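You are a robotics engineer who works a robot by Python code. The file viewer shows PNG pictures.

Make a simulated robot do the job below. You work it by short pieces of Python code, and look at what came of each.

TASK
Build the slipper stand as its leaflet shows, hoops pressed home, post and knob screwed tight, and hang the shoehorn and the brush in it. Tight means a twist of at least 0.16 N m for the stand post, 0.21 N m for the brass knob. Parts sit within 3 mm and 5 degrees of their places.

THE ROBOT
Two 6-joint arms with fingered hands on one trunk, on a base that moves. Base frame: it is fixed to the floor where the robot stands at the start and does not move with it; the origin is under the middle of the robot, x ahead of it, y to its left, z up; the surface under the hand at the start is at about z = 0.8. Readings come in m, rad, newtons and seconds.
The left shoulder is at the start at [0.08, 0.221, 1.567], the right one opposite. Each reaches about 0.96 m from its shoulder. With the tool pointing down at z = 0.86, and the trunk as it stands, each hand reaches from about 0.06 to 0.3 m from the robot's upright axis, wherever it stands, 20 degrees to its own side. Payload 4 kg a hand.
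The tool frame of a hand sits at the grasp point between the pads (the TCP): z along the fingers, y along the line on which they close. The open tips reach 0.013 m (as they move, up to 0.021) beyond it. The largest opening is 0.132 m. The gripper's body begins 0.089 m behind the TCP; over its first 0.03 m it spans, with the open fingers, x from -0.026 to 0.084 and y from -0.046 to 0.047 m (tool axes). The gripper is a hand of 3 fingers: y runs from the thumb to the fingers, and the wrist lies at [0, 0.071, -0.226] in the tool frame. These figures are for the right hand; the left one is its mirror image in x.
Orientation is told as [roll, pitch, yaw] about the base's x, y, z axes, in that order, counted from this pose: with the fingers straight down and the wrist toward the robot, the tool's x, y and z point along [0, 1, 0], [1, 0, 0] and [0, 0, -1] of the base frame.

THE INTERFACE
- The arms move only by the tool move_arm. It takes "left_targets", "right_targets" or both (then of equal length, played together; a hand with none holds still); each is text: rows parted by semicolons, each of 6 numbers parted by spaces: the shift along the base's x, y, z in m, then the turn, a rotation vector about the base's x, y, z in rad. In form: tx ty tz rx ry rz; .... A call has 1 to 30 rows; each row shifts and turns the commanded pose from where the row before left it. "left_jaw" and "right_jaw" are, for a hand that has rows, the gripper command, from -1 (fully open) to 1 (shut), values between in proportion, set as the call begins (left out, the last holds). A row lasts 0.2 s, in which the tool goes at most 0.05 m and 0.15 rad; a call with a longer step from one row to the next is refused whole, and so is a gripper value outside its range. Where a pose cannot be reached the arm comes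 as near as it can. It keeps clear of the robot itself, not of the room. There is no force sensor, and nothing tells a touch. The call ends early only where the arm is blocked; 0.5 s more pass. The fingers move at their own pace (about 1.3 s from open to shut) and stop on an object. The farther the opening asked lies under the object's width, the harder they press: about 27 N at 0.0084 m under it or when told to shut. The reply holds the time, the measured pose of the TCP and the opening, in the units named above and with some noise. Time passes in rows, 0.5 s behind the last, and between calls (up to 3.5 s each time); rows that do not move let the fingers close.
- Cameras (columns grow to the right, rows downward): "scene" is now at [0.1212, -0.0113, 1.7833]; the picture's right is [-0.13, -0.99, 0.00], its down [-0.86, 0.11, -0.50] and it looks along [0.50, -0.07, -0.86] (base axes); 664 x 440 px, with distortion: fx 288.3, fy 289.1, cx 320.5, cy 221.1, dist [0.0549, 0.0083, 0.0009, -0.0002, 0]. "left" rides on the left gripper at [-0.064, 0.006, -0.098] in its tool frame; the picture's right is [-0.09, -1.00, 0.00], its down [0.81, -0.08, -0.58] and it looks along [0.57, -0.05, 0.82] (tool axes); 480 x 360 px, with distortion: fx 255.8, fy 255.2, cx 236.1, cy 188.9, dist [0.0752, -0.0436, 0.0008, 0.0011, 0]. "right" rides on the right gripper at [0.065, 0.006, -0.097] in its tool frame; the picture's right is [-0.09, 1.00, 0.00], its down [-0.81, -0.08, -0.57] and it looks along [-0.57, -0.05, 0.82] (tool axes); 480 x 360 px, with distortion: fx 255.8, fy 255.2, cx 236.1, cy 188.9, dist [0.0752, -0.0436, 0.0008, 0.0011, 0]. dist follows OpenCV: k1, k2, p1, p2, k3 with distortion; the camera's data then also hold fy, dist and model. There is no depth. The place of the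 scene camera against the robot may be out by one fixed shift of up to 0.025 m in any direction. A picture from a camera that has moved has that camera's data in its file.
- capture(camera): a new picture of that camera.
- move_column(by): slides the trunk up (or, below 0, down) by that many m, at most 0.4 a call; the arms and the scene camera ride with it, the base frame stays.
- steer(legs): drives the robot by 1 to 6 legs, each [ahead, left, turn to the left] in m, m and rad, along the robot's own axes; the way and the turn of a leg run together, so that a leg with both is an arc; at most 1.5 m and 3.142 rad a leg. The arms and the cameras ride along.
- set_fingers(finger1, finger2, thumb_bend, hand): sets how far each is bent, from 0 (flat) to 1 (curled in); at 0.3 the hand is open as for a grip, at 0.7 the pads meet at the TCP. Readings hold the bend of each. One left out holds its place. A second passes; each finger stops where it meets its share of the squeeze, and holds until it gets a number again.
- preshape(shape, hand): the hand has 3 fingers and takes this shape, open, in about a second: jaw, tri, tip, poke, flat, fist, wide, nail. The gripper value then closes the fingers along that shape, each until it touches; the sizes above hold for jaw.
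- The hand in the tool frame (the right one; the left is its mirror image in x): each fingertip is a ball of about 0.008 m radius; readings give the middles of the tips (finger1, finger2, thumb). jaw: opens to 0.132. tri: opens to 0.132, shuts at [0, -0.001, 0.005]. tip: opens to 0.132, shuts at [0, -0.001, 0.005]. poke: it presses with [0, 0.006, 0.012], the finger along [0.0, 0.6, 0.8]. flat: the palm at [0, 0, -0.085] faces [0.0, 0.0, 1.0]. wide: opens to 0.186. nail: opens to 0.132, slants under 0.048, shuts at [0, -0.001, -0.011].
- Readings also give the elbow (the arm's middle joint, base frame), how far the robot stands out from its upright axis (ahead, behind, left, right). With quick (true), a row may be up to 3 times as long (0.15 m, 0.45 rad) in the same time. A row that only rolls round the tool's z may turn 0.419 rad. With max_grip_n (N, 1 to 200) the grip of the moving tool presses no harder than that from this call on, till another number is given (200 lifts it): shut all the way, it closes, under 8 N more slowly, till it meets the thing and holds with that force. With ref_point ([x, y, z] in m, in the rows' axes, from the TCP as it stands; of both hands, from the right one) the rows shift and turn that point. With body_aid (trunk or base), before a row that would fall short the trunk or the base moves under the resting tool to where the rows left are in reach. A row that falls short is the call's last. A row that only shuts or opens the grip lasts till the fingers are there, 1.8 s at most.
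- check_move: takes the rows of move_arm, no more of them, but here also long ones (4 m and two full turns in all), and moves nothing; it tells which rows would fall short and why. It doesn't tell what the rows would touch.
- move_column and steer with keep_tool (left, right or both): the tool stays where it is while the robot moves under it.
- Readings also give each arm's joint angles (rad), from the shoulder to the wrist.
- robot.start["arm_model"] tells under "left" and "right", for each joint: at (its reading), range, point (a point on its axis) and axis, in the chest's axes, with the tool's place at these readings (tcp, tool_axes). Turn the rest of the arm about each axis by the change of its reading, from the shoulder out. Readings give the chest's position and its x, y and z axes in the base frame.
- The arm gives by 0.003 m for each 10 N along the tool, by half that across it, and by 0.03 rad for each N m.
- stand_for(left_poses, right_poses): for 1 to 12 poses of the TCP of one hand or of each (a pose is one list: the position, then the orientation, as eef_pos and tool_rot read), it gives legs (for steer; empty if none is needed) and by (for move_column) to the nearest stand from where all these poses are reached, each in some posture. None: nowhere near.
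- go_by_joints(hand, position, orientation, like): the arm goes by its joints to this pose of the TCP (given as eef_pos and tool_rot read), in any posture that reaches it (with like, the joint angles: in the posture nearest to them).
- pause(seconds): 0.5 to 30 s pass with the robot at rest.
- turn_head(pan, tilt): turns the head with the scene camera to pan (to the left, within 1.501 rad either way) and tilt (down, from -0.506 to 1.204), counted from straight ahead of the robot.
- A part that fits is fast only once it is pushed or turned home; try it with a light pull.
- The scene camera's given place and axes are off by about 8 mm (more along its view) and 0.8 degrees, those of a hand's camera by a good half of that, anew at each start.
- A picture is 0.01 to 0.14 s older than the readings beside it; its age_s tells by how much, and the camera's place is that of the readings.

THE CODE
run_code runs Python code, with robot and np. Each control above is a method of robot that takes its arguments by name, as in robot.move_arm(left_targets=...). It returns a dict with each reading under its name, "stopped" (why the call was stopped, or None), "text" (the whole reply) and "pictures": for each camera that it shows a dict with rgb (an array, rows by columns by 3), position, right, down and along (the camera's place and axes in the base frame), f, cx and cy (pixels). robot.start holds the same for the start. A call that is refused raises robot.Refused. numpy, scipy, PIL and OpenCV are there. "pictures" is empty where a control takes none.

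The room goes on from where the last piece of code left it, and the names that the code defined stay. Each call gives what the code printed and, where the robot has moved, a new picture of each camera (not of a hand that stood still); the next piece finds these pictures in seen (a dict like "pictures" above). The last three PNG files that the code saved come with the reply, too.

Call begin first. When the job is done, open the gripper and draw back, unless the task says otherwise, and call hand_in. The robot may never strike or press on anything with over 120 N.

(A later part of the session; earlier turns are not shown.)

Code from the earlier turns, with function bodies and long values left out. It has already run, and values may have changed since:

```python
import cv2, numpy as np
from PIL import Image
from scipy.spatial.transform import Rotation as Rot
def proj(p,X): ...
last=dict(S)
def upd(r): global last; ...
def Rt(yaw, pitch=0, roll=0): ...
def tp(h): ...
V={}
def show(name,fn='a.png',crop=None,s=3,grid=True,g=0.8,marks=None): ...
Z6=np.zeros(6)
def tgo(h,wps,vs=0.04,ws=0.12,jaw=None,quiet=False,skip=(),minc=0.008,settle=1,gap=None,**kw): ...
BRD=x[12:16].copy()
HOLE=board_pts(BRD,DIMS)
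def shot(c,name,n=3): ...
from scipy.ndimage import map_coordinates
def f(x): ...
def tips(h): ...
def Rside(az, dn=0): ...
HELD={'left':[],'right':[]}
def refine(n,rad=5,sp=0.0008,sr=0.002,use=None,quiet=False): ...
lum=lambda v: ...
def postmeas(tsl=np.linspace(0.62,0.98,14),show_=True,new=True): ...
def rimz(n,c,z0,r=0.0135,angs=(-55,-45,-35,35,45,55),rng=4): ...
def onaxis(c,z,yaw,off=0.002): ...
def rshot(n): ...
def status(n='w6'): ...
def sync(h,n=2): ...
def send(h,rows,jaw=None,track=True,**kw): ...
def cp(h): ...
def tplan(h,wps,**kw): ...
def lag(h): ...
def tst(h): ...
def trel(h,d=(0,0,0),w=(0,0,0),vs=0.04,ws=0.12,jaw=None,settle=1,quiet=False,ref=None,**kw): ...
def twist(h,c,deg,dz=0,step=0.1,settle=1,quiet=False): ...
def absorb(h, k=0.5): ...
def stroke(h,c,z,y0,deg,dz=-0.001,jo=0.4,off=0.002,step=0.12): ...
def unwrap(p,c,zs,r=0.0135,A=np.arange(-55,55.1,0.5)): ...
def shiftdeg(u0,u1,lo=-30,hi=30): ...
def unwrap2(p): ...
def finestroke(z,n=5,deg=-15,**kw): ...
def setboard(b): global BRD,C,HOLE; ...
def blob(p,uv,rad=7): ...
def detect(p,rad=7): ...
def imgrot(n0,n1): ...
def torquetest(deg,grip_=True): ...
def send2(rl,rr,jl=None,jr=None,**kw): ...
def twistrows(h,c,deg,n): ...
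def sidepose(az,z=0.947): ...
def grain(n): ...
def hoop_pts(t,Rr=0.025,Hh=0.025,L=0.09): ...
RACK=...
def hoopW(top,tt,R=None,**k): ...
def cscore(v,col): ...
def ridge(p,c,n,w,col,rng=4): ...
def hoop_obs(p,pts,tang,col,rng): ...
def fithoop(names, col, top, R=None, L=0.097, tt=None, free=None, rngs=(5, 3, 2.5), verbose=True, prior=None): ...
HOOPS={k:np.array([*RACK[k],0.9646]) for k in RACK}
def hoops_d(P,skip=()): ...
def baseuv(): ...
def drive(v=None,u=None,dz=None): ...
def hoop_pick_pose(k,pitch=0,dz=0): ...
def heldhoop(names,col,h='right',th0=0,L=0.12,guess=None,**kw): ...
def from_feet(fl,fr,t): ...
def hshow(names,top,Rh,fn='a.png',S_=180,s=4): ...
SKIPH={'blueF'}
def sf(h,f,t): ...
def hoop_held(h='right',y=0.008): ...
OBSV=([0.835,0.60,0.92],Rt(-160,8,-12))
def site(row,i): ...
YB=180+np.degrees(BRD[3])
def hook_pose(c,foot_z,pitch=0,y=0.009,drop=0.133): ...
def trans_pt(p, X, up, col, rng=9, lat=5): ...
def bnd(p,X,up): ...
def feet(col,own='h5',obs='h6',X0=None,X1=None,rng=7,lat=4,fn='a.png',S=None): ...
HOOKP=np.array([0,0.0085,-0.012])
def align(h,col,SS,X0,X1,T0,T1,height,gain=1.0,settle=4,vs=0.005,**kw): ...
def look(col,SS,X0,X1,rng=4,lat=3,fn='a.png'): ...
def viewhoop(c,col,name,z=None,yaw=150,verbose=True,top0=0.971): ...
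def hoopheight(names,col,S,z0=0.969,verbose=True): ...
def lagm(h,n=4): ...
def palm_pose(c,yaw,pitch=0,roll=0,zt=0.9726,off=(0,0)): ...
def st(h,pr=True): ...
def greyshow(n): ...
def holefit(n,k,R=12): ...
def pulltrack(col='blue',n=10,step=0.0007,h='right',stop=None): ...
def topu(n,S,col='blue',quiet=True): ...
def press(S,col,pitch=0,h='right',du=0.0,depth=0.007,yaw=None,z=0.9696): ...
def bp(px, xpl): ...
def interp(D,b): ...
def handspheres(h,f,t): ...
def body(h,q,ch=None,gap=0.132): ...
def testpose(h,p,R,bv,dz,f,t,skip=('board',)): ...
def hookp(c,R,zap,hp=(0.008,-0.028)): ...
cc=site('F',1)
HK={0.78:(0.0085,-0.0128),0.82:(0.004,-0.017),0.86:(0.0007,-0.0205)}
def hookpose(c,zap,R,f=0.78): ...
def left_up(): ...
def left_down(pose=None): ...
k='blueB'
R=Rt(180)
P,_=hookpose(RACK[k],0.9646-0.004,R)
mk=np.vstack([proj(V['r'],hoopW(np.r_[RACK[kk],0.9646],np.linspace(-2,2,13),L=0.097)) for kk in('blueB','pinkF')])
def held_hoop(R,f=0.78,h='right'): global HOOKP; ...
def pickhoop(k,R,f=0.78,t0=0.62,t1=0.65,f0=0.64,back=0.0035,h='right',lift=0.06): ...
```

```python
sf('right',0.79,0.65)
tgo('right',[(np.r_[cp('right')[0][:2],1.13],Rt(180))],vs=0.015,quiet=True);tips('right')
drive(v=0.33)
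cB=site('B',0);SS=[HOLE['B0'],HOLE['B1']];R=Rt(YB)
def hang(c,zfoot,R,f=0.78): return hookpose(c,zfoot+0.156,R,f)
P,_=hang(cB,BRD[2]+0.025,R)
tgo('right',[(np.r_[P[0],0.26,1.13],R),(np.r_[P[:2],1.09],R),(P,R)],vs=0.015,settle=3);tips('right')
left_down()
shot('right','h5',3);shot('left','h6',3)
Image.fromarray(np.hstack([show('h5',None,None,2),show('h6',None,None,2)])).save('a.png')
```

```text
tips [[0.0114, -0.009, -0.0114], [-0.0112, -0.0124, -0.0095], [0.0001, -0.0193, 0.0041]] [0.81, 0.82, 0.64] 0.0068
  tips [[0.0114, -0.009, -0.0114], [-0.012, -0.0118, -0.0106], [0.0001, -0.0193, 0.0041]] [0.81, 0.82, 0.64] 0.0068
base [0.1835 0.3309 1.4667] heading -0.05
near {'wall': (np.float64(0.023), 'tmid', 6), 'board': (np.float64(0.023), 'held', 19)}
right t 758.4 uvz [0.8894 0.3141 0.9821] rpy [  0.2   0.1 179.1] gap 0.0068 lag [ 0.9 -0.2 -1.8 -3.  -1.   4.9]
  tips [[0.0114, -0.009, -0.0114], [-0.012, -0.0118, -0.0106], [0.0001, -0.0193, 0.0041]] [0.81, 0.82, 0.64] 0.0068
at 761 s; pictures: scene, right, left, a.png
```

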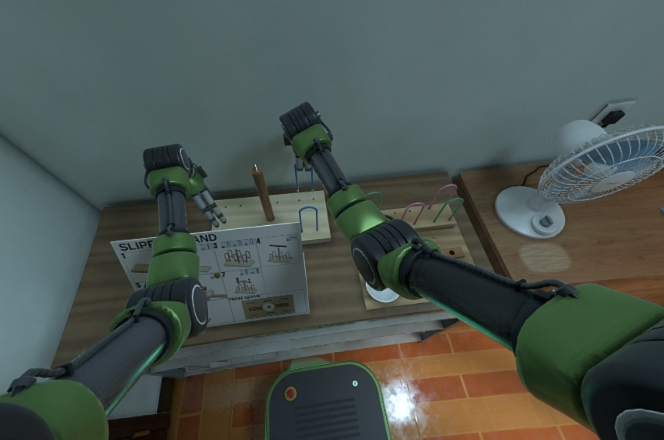

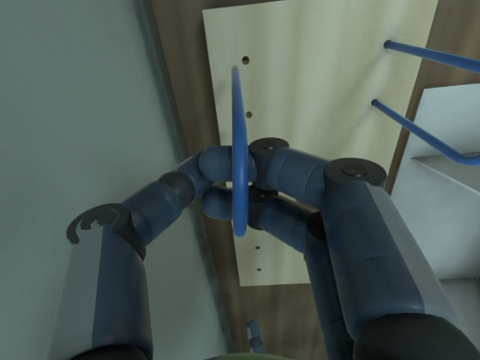

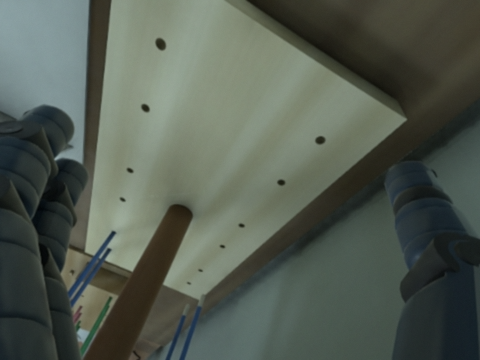

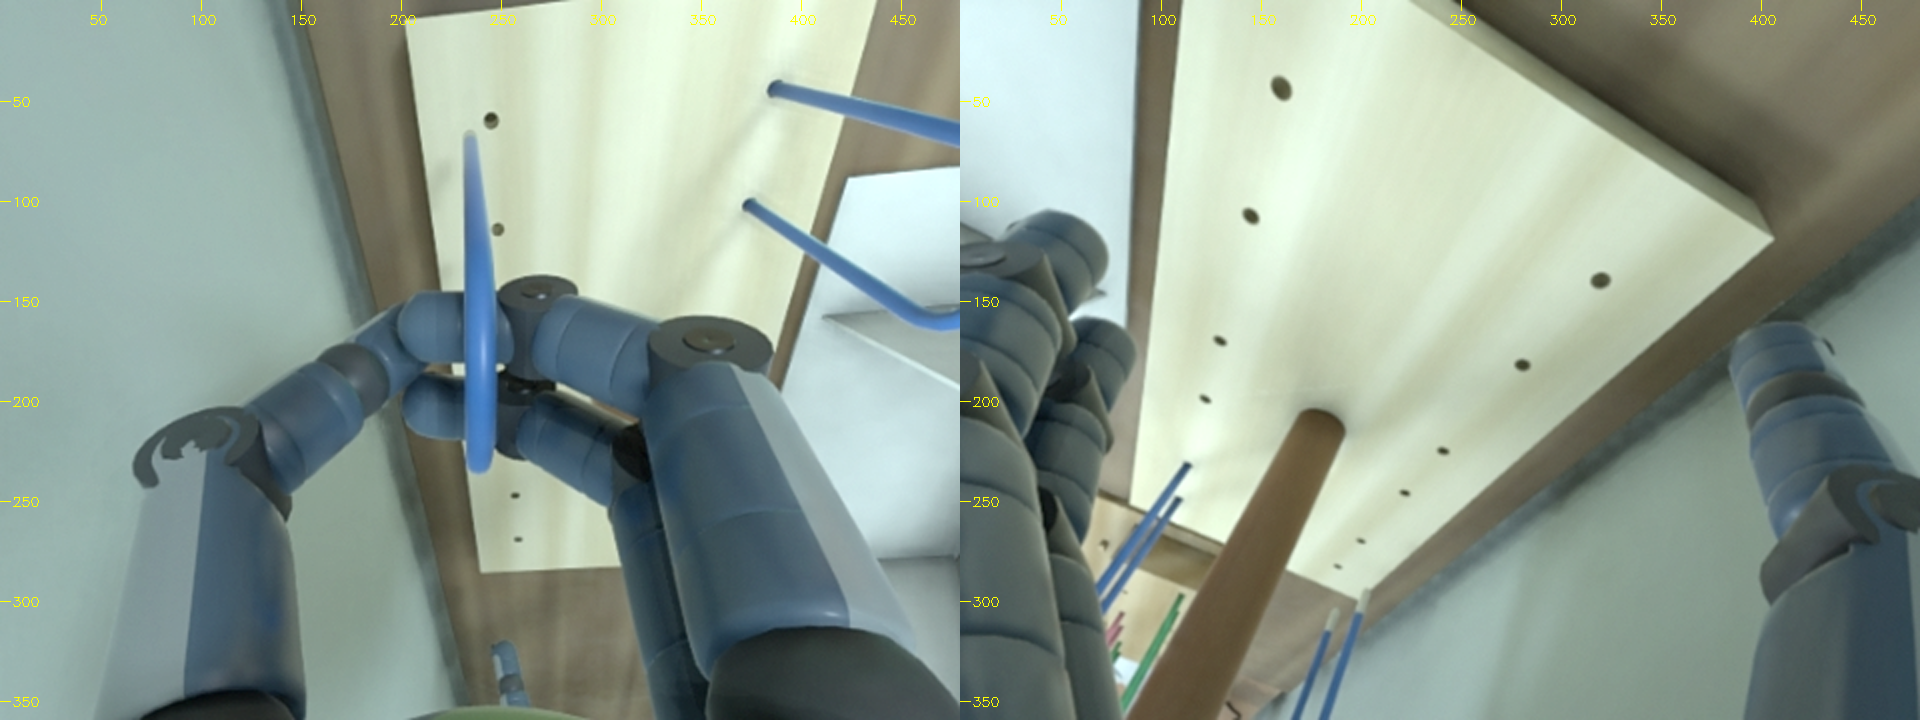

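```python
def Hf(f):
    ks=sorted(HK);return [np.interp(f,ks,[HK[k][i] for k in ks]) for i in(0,1)]
def look0(col,SS,h='right',dy=0.0,**kw):
    global HOOKP
    t,R=tp(h);H=Hf(np.mean(last[h+'_bend'][:2]));HOOKP=np.array([0,H[0]+dy,H[1]]);m=t+R@HOOKP-[0,0,0.1225];a=(SS[1]-SS[0])/2
    return look(col,SS,m-a,m+a,rng=kw.pop('rng',7),lat=kw.pop('lat',4),**kw)
F_=look0('blue',SS,fn='b.png')
F_=align('right','blue',SS,*F_,0.010)
```

```text
feet-holes mm [10.   0.7 27.6] [15.2  0.3 28. ] lean deg [-3.2 -0.2] len 0.1228 res 0.12 sc [0.32 0.64 0.47]
feet-holes mm [-1.8  0.5  8.9] [-1.5  0.5  9.2] lean deg [-3.  -0.4] len 0.1228 res 0.25 sc [0.35 0.55 0.46]
at 763 s; pictures: scene, right, b.png, a.png
```

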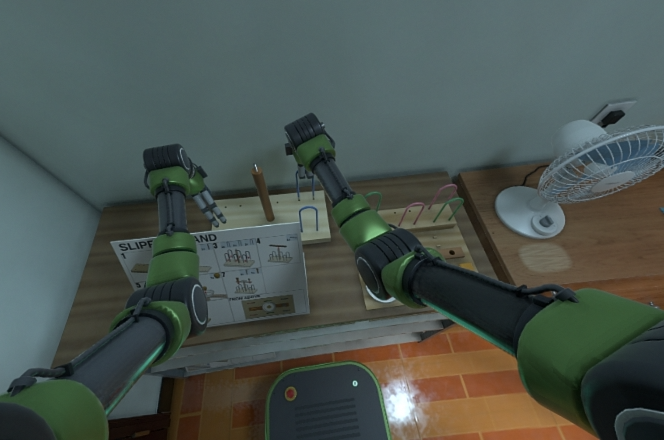

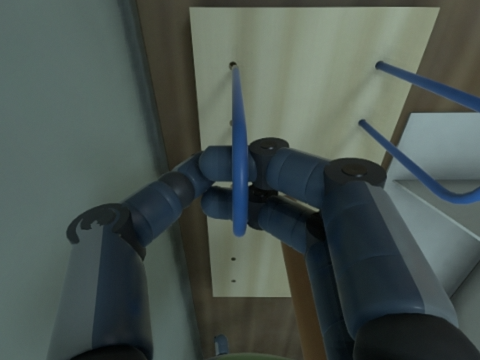

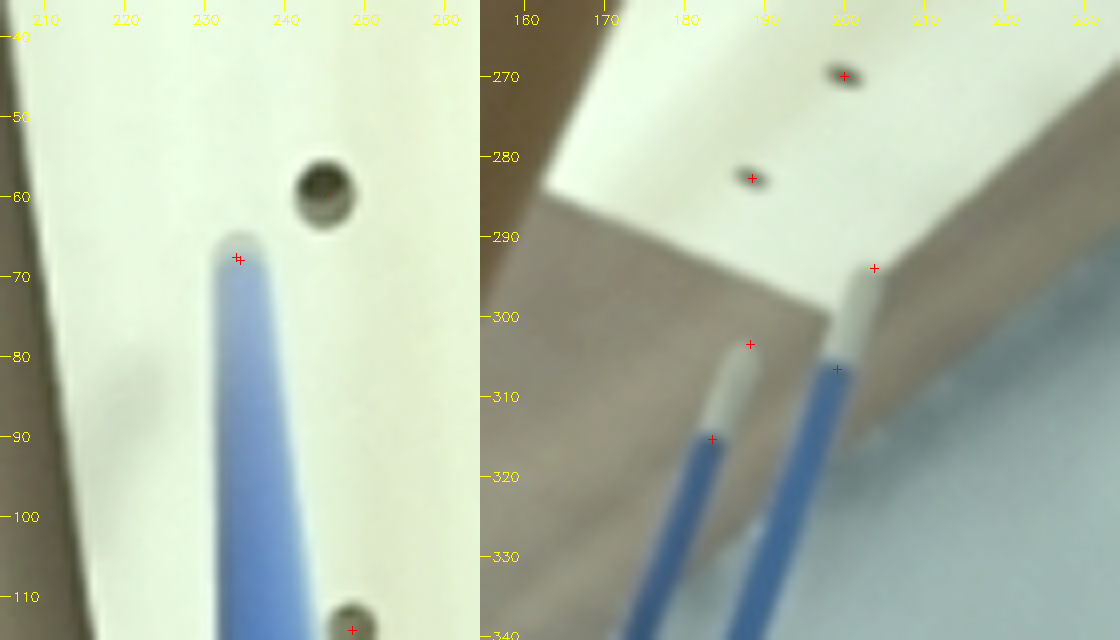

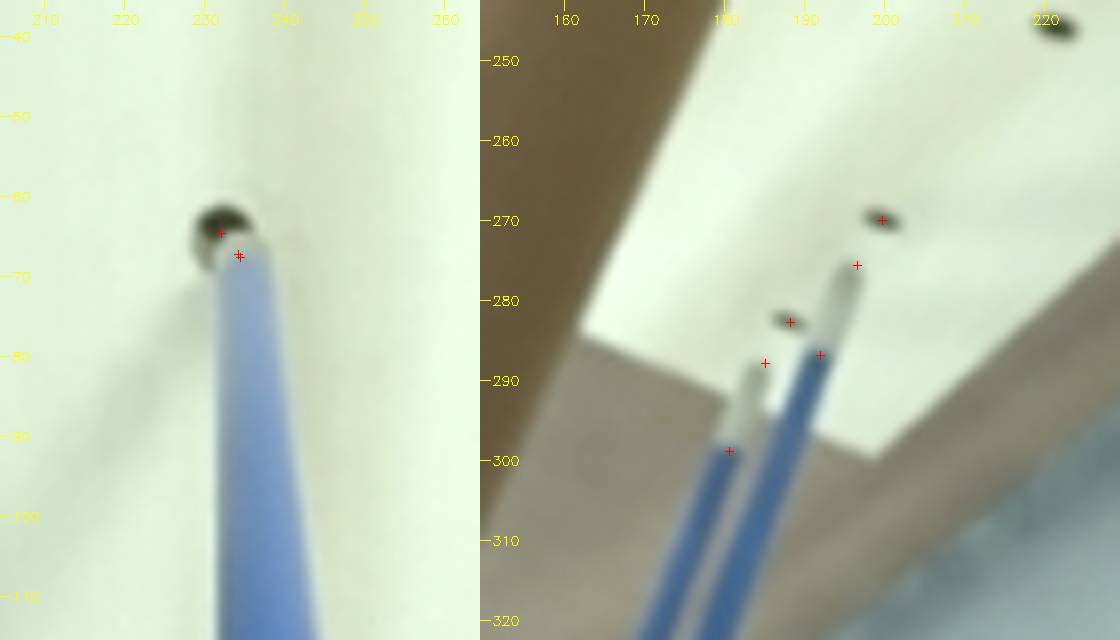

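```python
def legoff(p,X0,X1,col):
    t,R=p['tool'];hook=t+R@HOOKP;m=(X0+X1)/2;up=hook-m;ln=np.linalg.norm(up);up/=ln;n=np.cross(X1-X0,up);n/=np.linalg.norm(n);n*=np.sign(n@R[:,1]);out=[]
    im=np.asarray(p['rgb']).astype(float)
    for fr in(0.55,0.65,0.75):
        A=X0+up*ln*fr;ss=np.linspace(-9,9,73);pts=proj(p,A+ss[:,None]*n*0.001)
        v=np.stack([map_coordinates(im[...,k],[pts[:,1],pts[:,0]],order=1) for k in range(3)],-1);sc=cscore(v,col);w=np.clip(sc-0.5*(sc.max()+sc.min()),0,None);out.append((w*ss).sum()/w.sum()/fr*0.001)
    return np.median(out)
def look(col,SS,X0,X1,rng=4,lat=3,fn='a.png'):
    global HOOKP
    shot('right','h5',4);shot('left','h6',4);refine('h5',quiet=True);refine('h6',quiet=True)
    F=feet(col,X0=X0,X1=X1,S=None,rng=rng,lat=lat,fn=None);d=legoff(V['h5'],F[0],F[1],col)
    if abs(d)<0.008: HOOKP=HOOKP+[0,d,0]
    print('hook y %.4f'%HOOKP[1],end=' ')
    return feet(col,X0=F[0],X1=F[1],S=SS,rng=3,lat=2,fn=fn)
F_=look('blue',SS,F_[0],F_[1],fn='b.png')
F_=align('right','blue',SS,*F_,0.004,vs=0.003)
```

```text
hook y 0.0000 feet-holes mm [-2.4  0.5  8.9] [-2.2  0.5  9.2] lean deg [-0.9 -0.2] len 0.1227 res 0.2 sc [0.35 0.56 0.46]
hook y -0.0004 feet-holes mm [-0.5  0.6  5.1] [-1.1  0.6  5.2] lean deg [-0.6 -0. ] len 0.1226 res 0.15 sc [0.34 0.57 0.51]
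at 764 s; pictures: scene, right, b.png, a.png
```

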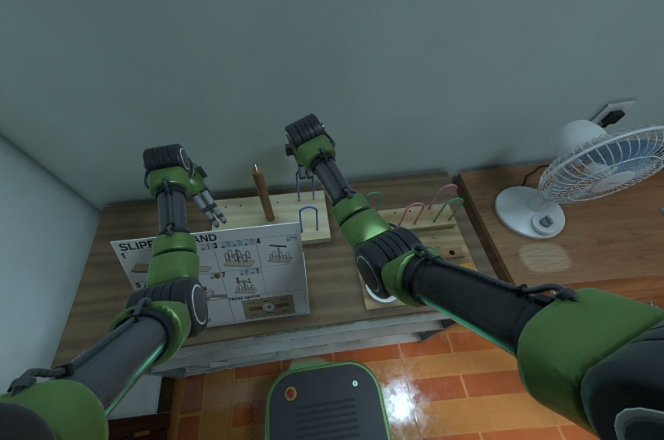

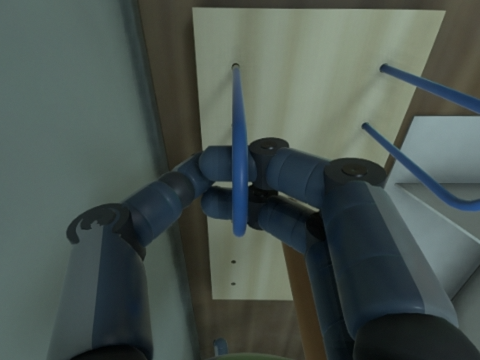

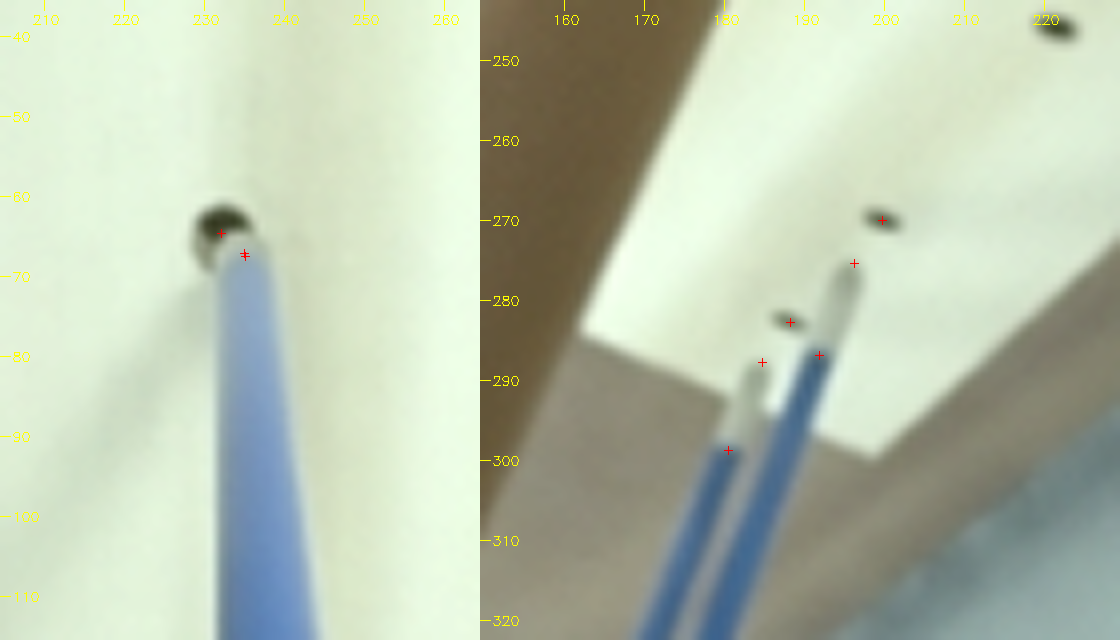

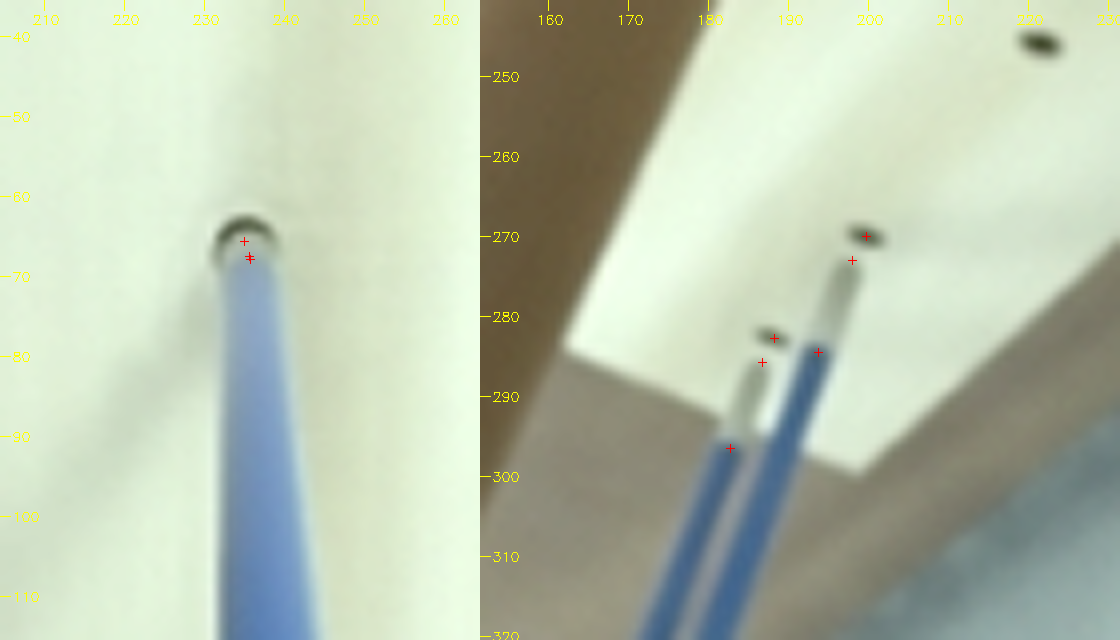

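```python
F_=align('right','blue',SS,*F_,0.003,vs=0.002,fn='b.png')
F_=align('right','blue',SS,*F_,-0.005,vs=0.002)
```

```text
hook y -0.0003 feet-holes mm [-0.9 -1.5  2.9] [-0.9 -1.5  2.9] lean deg [ 0. -0.] len 0.1240 res 0.1 sc [0.34 0.53 0.51]
hook y 0.0069 feet-holes mm [ 2.2 -0.5 -0.5] [-1.5 -0.6 -0.6] lean deg [-3.  -0.3] len 0.1187 res 0.22 sc [0.33 0.43 0.5 ]
at 767 s; pictures: scene, right, b.png, a.png
```

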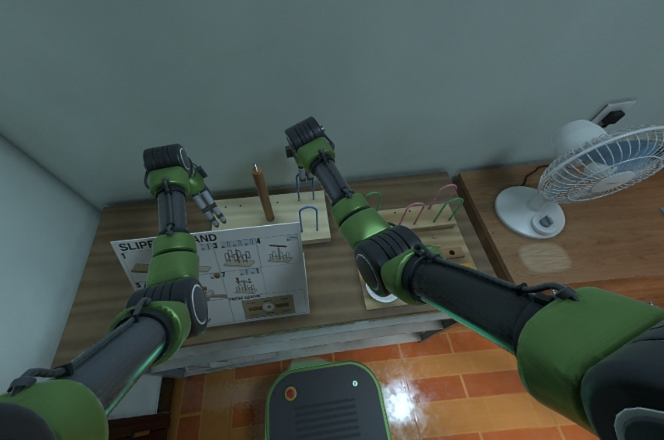

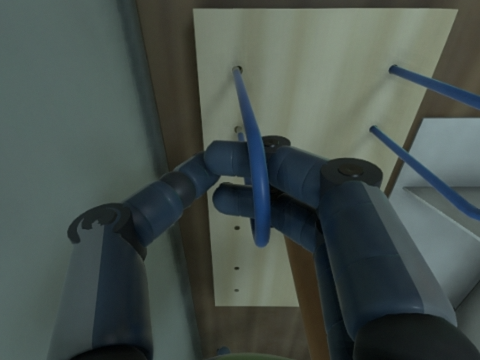

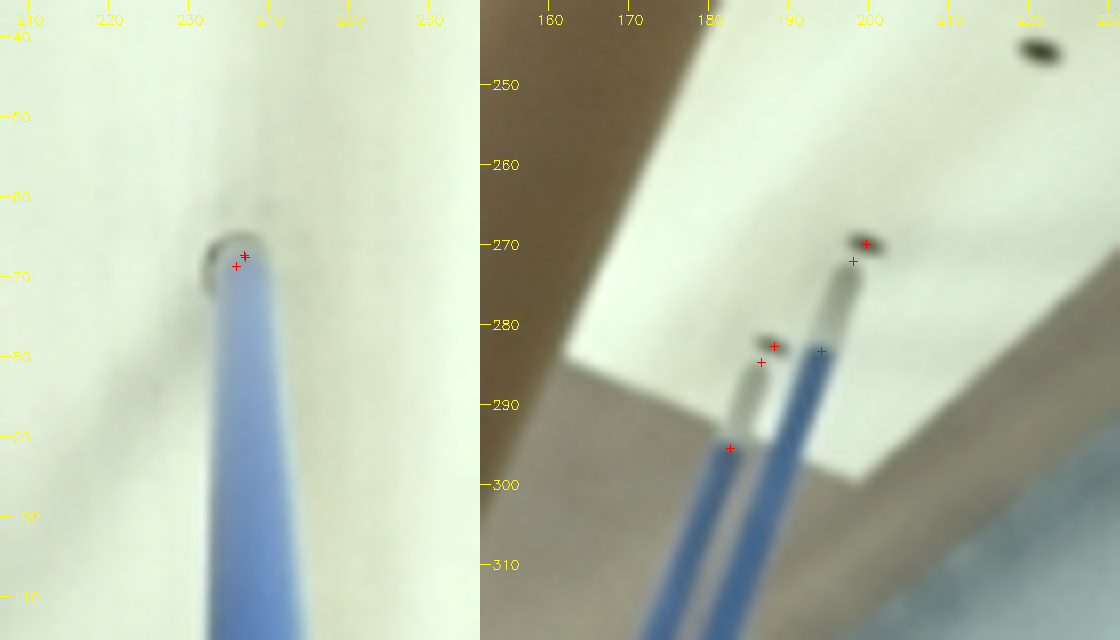

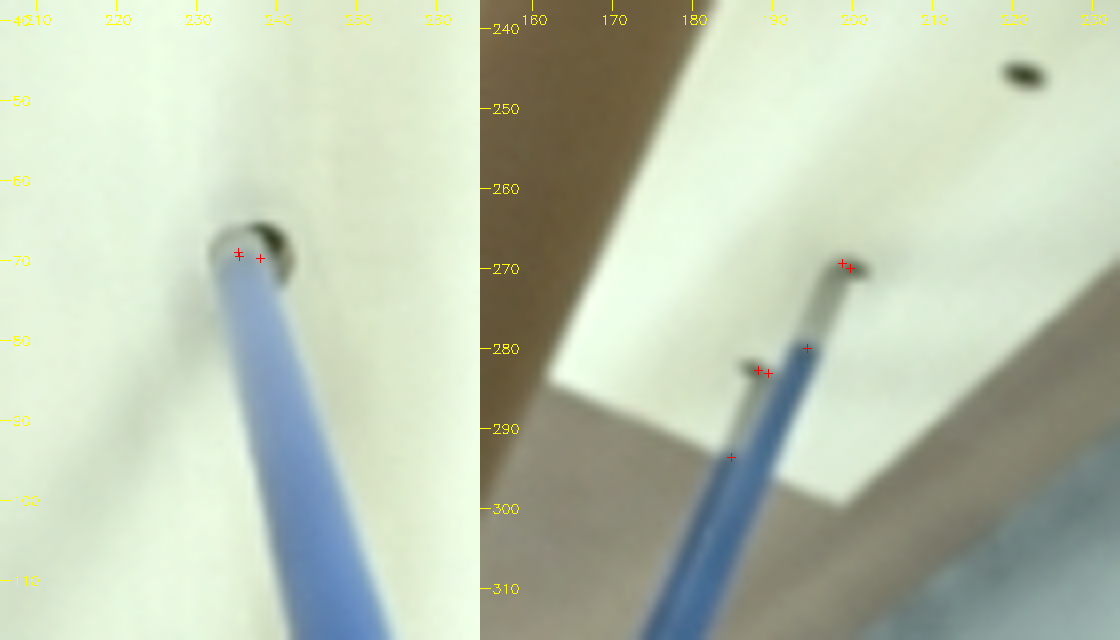

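```python
tips('right')
trel('right',(0,0,0.012),vs=0.003,quiet=True,settle=5);tips('right')
F_=look0('blue',SS,fn='b.png')
send('right',[Z6]*5);tips('right')
F_=look('blue',SS,F_[0],F_[1],fn='a.png')
```

```text
tips [[0.0125, -0.0069, -0.0073], [-0.0117, -0.0073, -0.0067], [0.0009, -0.0175, 0.004]] [0.79, 0.79, 0.64] 0.0041
  tips [[0.0119, -0.0068, -0.0055], [-0.0121, -0.0039, -0.0042], [0.0009, -0.0175, 0.004]] [0.79, 0.77, 0.64] 0.0033
hook y 0.0072 feet-holes mm [-1.  -4.3  1.1] [-9.2 -4.9  1.2] lean deg [-1.1  1.6] len 0.1242 res 1.98 sc [0.35 0.24 0.44]
  tips [[0.0123, -0.0002, -0.0059], [-0.0115, -0.0121, -0.0084], [-0.0001, -0.0185, 0.0041]] [0.77, 0.81, 0.64] 0.008
hook y 0.0106 feet-holes mm [-5.  -5.   3.2] [ 0.6 -5.5  2.5] lean deg [-3.7  1.8] len 0.1229 res 1.9 sc [0.03 0.53 0.52]
at 771 s; pictures: scene, right, b.png, a.png
```

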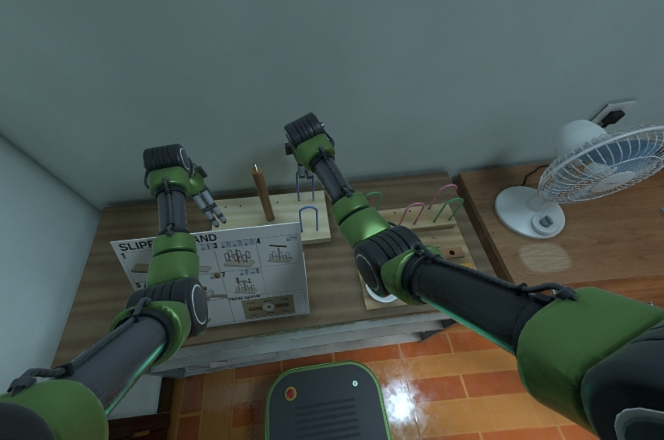

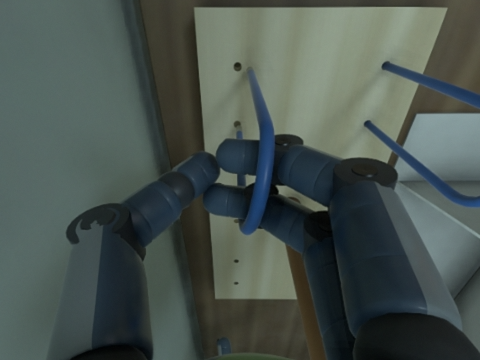

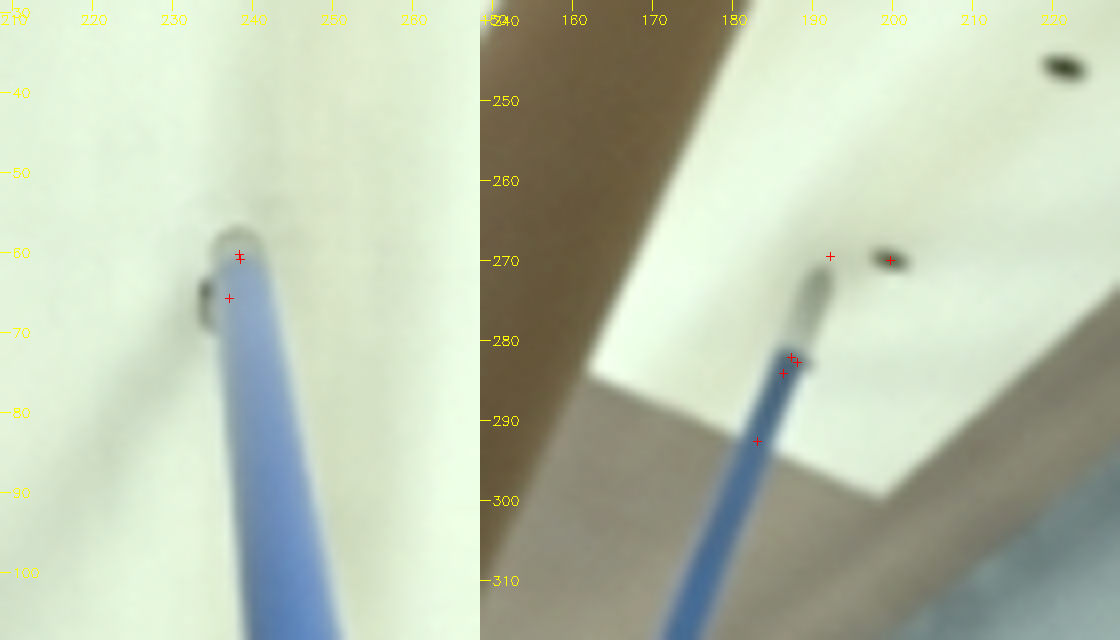

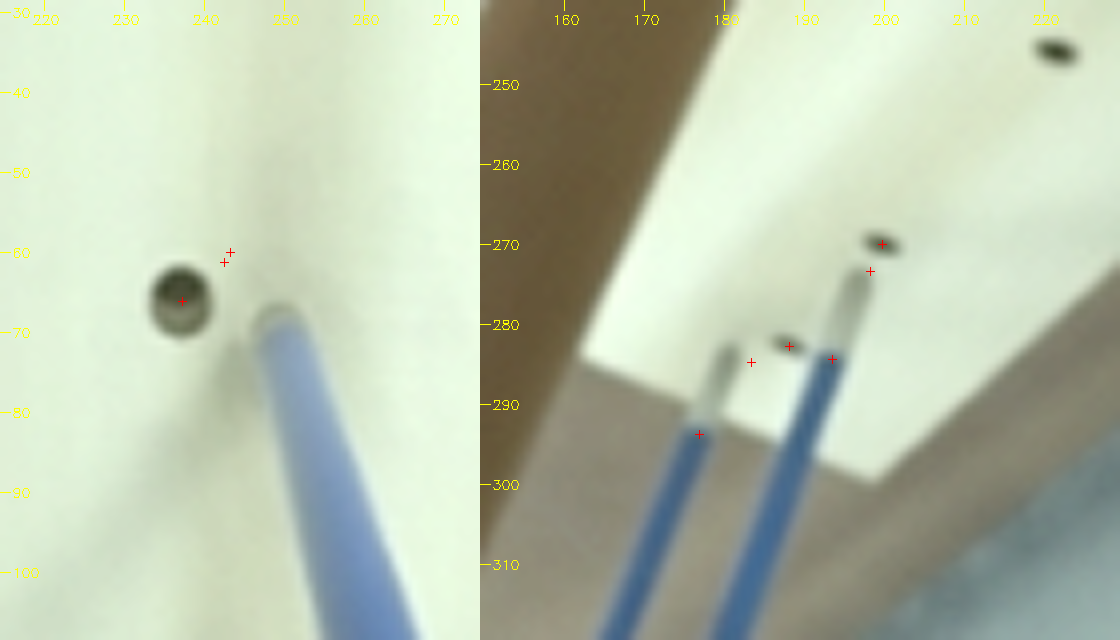

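```python
trel('right',(0,0,0.012),vs=0.004,quiet=True,settle=0);tips('right')
sf('right',0.83,0.65)
ims=[]
for i in range(6):
    send('right',[Z6]);tips('right');shot('right','r',1);ims.append(show('r',None,(190,40,310,260),2.5,grid=False))
Image.fromarray(np.hstack(ims)).save('a.png')
```

```text
tips [[0.0114, -0.0013, -0.0065], [-0.0115, -0.0101, -0.005], [-0.0002, -0.0179, 0.0043]] [0.77, 0.8, 0.64] 0.0092
  tips [[0.0122, -0.0163, -0.0157], [-0.0127, -0.0047, -0.0111], [-0.0002, -0.0179, 0.0043]] [0.85, 0.79, 0.64] 0.0084
  tips [[0.0122, -0.0163, -0.0157], [-0.0127, -0.0047, -0.0111], [0.0003, -0.0194, 0.0037]] [0.85, 0.79, 0.64] 0.0086
  tips [[0.0122, -0.0163, -0.0157], [-0.0127, -0.0047, -0.0111], [0.0003, -0.0194, 0.0037]] [0.85, 0.79, 0.64] 0.0087
  tips [[0.0122, -0.0163, -0.0157], [-0.0127, -0.0047, -0.0111], [0.0003, -0.0194, 0.0037]] [0.85, 0.79, 0.64] 0.0085
  tips [[0.0122, -0.0163, -0.0157], [-0.0127, -0.0047, -0.0111], [0.0003, -0.0194, 0.0037]] [0.85, 0.79, 0.64] 0.0085
  tips [[0.0122, -0.0163, -0.0157], [-0.0127, -0.0047, -0.0111], [0.0003, -0.0194, 0.0037]] [0.85, 0.79, 0.64] 0.0086
  tips [[0.0122, -0.0163, -0.0157], [-0.0127, -0.0047, -0.0111], [0.0003, -0.0194, 0.0037]] [0.85, 0.79, 0.64] 0.0086
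at 776 s; pictures: scene, right, a.png
```

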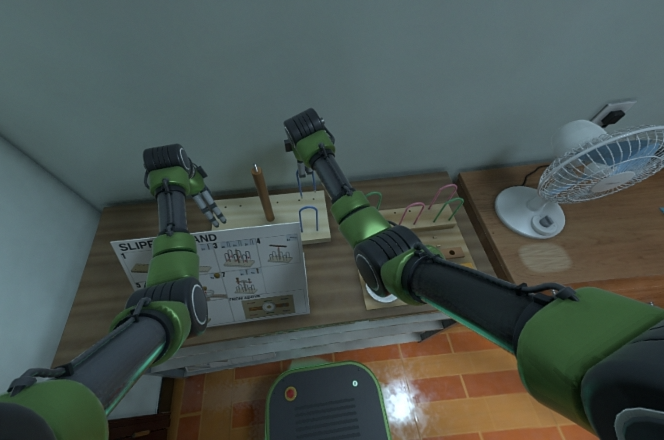

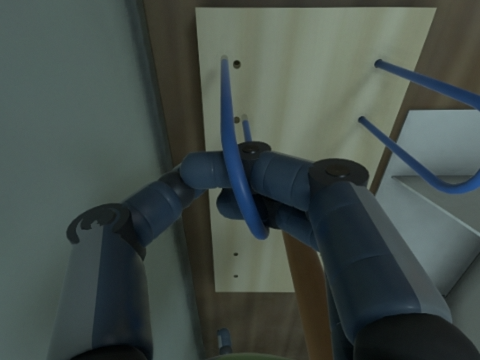

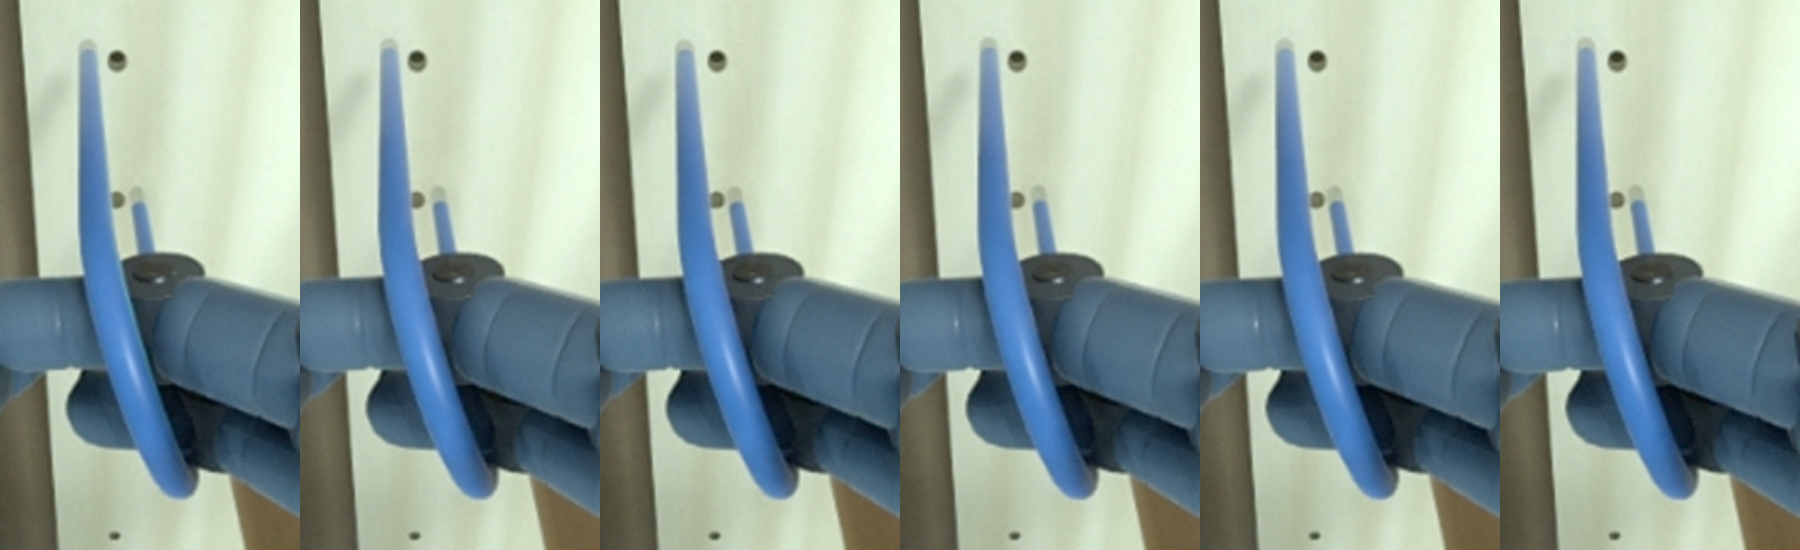

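```python
send('right',[Z6],max_grip_n=4);tips('right')
sf('right',0.82,0.65)
ims=[]
for i in range(6):
    send('right',[Z6]);tips('right');shot('right','r',1);ims.append(show('r',None,(190,40,310,260),2.5,grid=False))
Image.fromarray(np.hstack(ims)).save('a.png')
```

```text
tips [[0.0122, -0.0163, -0.0157], [-0.0127, -0.0047, -0.0111], [0.0003, -0.0194, 0.0037]] [0.85, 0.79, 0.64] 0.0086
  tips [[0.0119, -0.0125, -0.0133], [-0.012, -0.0085, -0.0105], [-0.0001, -0.0173, 0.004]] [0.83, 0.8, 0.64] 0.0066
  tips [[0.0119, -0.0125, -0.0133], [-0.012, -0.0085, -0.0105], [-0.0001, -0.0173, 0.004]] [0.83, 0.8, 0.64] 0.0065
  tips [[0.0119, -0.0125, -0.0133], [-0.012, -0.0085, -0.0105], [-0.0001, -0.0173, 0.004]] [0.83, 0.8, 0.64] 0.0065
  tips [[0.0119, -0.0125, -0.0133], [-0.012, -0.0085, -0.0105], [-0.0001, -0.0173, 0.004]] [0.83, 0.8, 0.64] 0.0065
  tips [[0.0119, -0.0125, -0.0133], [-0.012, -0.0085, -0.0105], [-0.0001, -0.0173, 0.004]] [0.83, 0.8, 0.64] 0.0065
  tips [[0.0119, -0.0125, -0.0133], [-0.012, -0.0085, -0.0105], [-0.0001, -0.0173, 0.004]] [0.83, 0.8, 0.64] 0.0065
  tips [[0.0119, -0.0125, -0.0133], [-0.012, -0.0085, -0.0105], [-0.0001, -0.0173, 0.004]] [0.83, 0.8, 0.64] 0.0065
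at 779 s; pictures: scene, a.png
```

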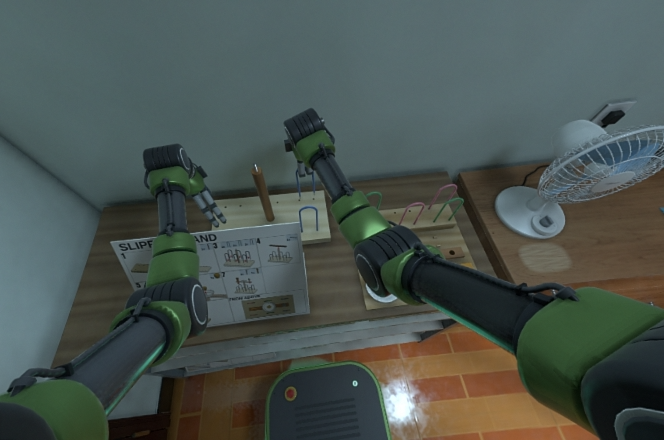

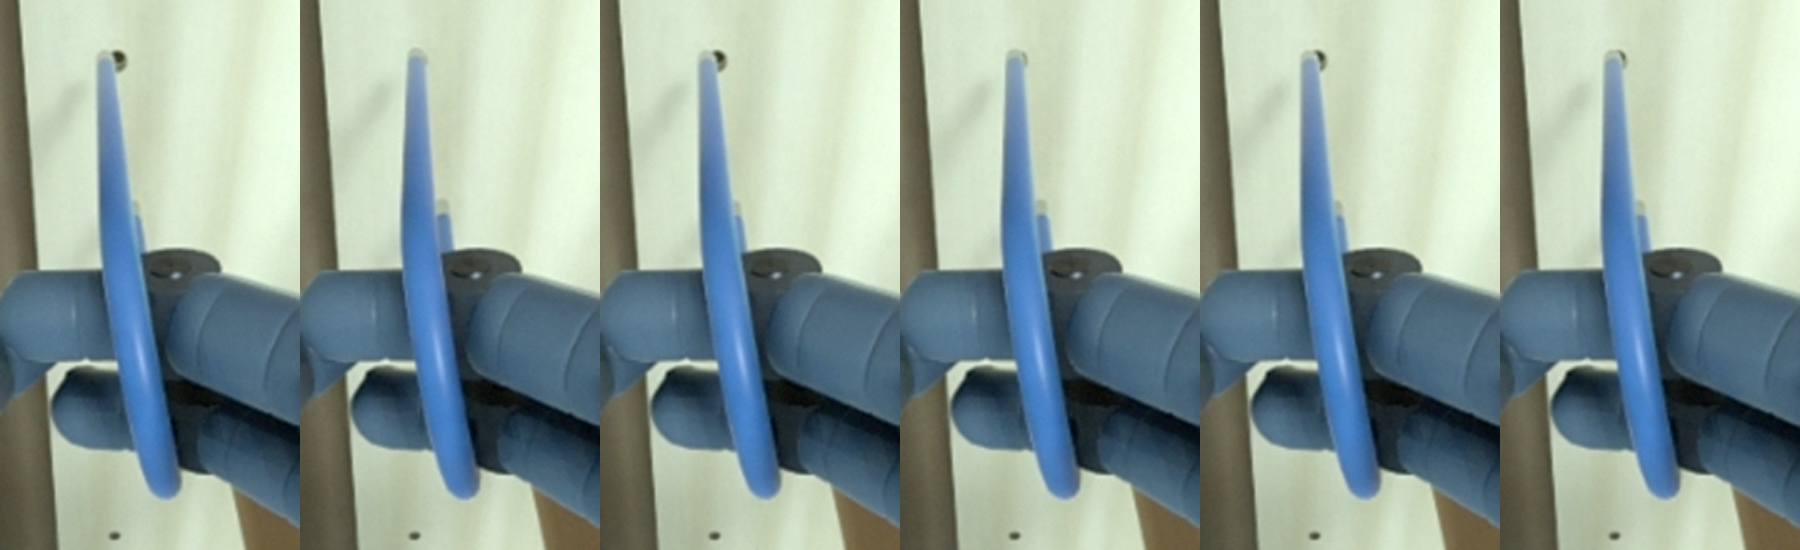

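```python
send('right',[Z6]*10)
def look0(col,SS,h='right',dy=0.0,dyaw=0,**kw):
    global HOOKP
    t,R=tp(h);H=Hf(np.mean(last[h+'_bend'][:2]));HOOKP=np.array([0,H[0]+dy,H[1]]);m=t+R@HOOKP-[0,0,0.1225];a=Rot.from_euler('z',np.radians(dyaw)).apply(R[:,0]*0.025);a[2]=0;a*=np.sign(a@(SS[1]-SS[0]))
    return look(col,SS,m-a,m+a,rng=kw.pop('rng',7),lat=kw.pop('lat',4),**kw)
F_=look0('blue',SS,dyaw=6,fn='b.png')
```

```text
hook y 0.0033 feet-holes mm [-0.  -3.7 20.3] [-9.2 -4.4 19.1] lean deg [0.2 1.6] len 0.1218 res 0.35 sc [0.37 0.24 0.56]
at 781 s; pictures: scene, b.png
```

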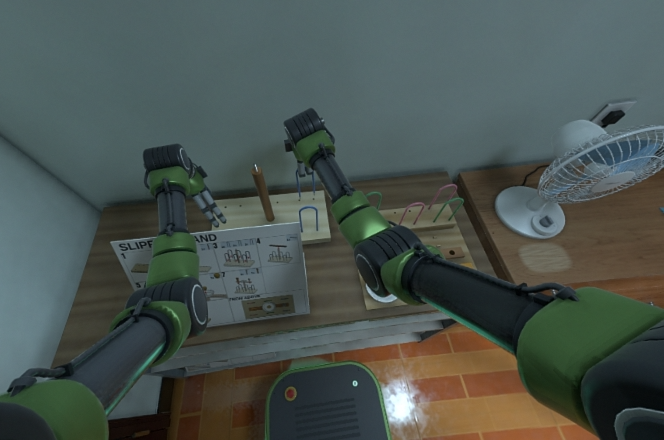

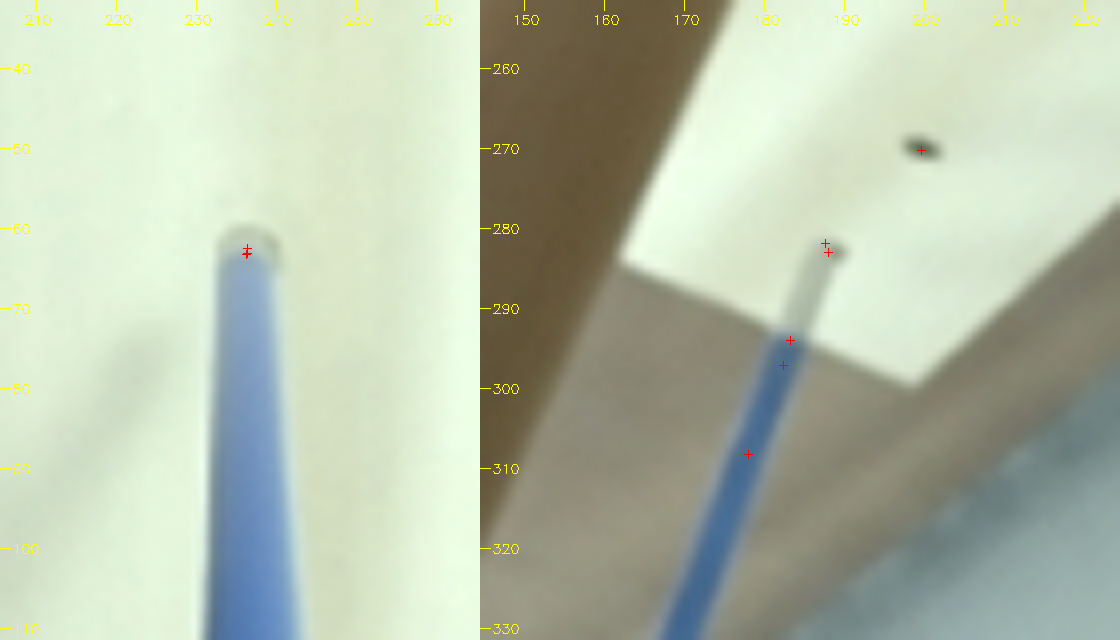

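```python
upd(robot.set_fingers(finger1=0.82,finger2=0.84,hand='right'));send('right',[Z6]*12);tips('right')
shot('right','r',2);show('r','a.png',(160,20,330,260),3)
F_=look0('blue',SS,dyaw=2,fn='b.png')
```

```text
tips [[0.0114, -0.0141, -0.0123], [-0.0126, -0.014, -0.0157], [-0.0001, -0.0173, 0.004]] [0.83, 0.85, 0.64] 0.0059
hook y 0.0009 feet-holes mm [ 0.4  8.9 20.3] [-1.2  8.8 23.6] lean deg [-0.6 -3.6] len 0.1220 res 0.42 sc [0.3  0.65 0.66]
at 785 s; pictures: scene, a.png, b.png
```

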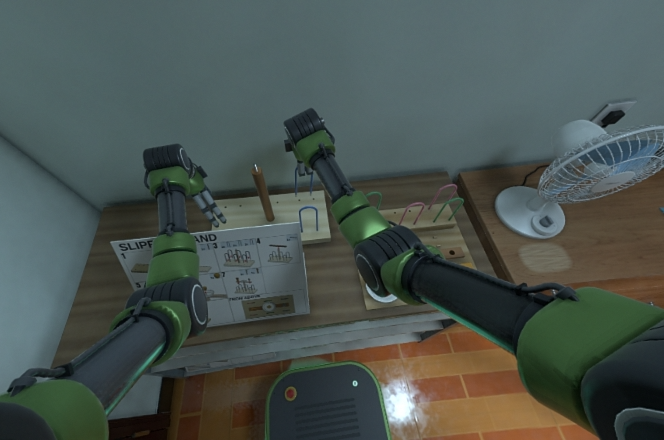

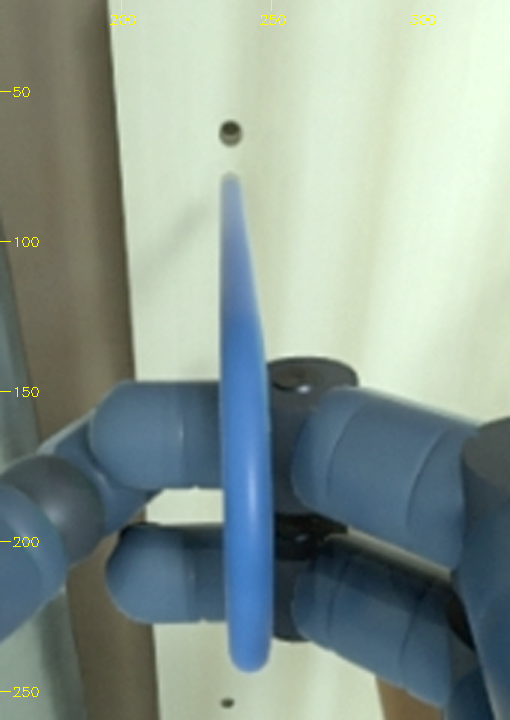

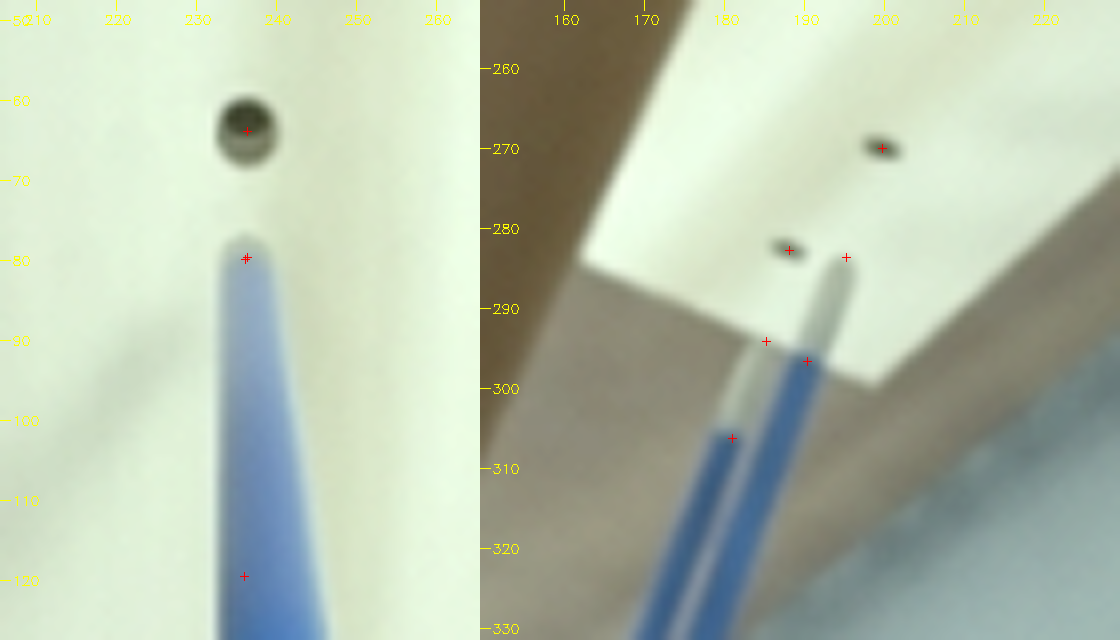

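```python
def align(h,col,SS,X0,X1,T0,T1,height,gain=1.0,settle=4,vs=0.005,level=True,**kw):
    d=(SS[0]+SS[1]-T0-T1)/2;d[:2]*=gain;d[2]+=height
    a=T1-T0;b=SS[1]-SS[0];th=gain*np.arctan2(a[0]*b[1]-a[1]*b[0],a[:2]@b[:2]);m=(T0+T1)/2
    up=(X0-T0)/np.linalg.norm(X0-T0);e=b/np.linalg.norm(b);tl=up@e
    w=np.array([0,0,th])+(np.cross(e,[0,0,1.])*tl if level and abs(tl)>0.012 else 0)
    trel(h,d,w,vs=vs,ws=0.02,ref=m-cp(h)[0],settle=settle,quiet=True)
    Rz=Rot.from_rotvec(w).as_matrix();f=lambda X:m+d+Rz@(X-m)
    return look(col,SS,f(X0),f(X1),**kw)
F_=align('right','blue',SS,*F_,0.008,fn='b.png');tips('right')
F_=align('right','blue',SS,*F_,0.003,vs=0.003);tips('right')
```

```text
hook y 0.0006 feet-holes mm [ 0.7 -0.7  7.9] [ 1.3 -0.7  8.1] lean deg [-0.8  0. ] len 0.1214 res 0.3 sc [0.38 0.53 0.51]
  tips [[0.0114, -0.0141, -0.0123], [-0.0126, -0.014, -0.0157], [-0.0001, -0.0173, 0.004]] [0.83, 0.85, 0.64] 0.006
hook y 0.0008 feet-holes mm [0.5 2.1 3.9] [0.2 2.1 3.7] lean deg [-0.8 -0.3] len 0.1217 res 0.13 sc [0.35 0.54 0.5 ]
  tips [[0.0114, -0.0141, -0.0123], [-0.0126, -0.014, -0.0157], [-0.0001, -0.0173, 0.004]] [0.83, 0.85, 0.64] 0.006
at 788 s; pictures: scene, right, b.png, a.png
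```

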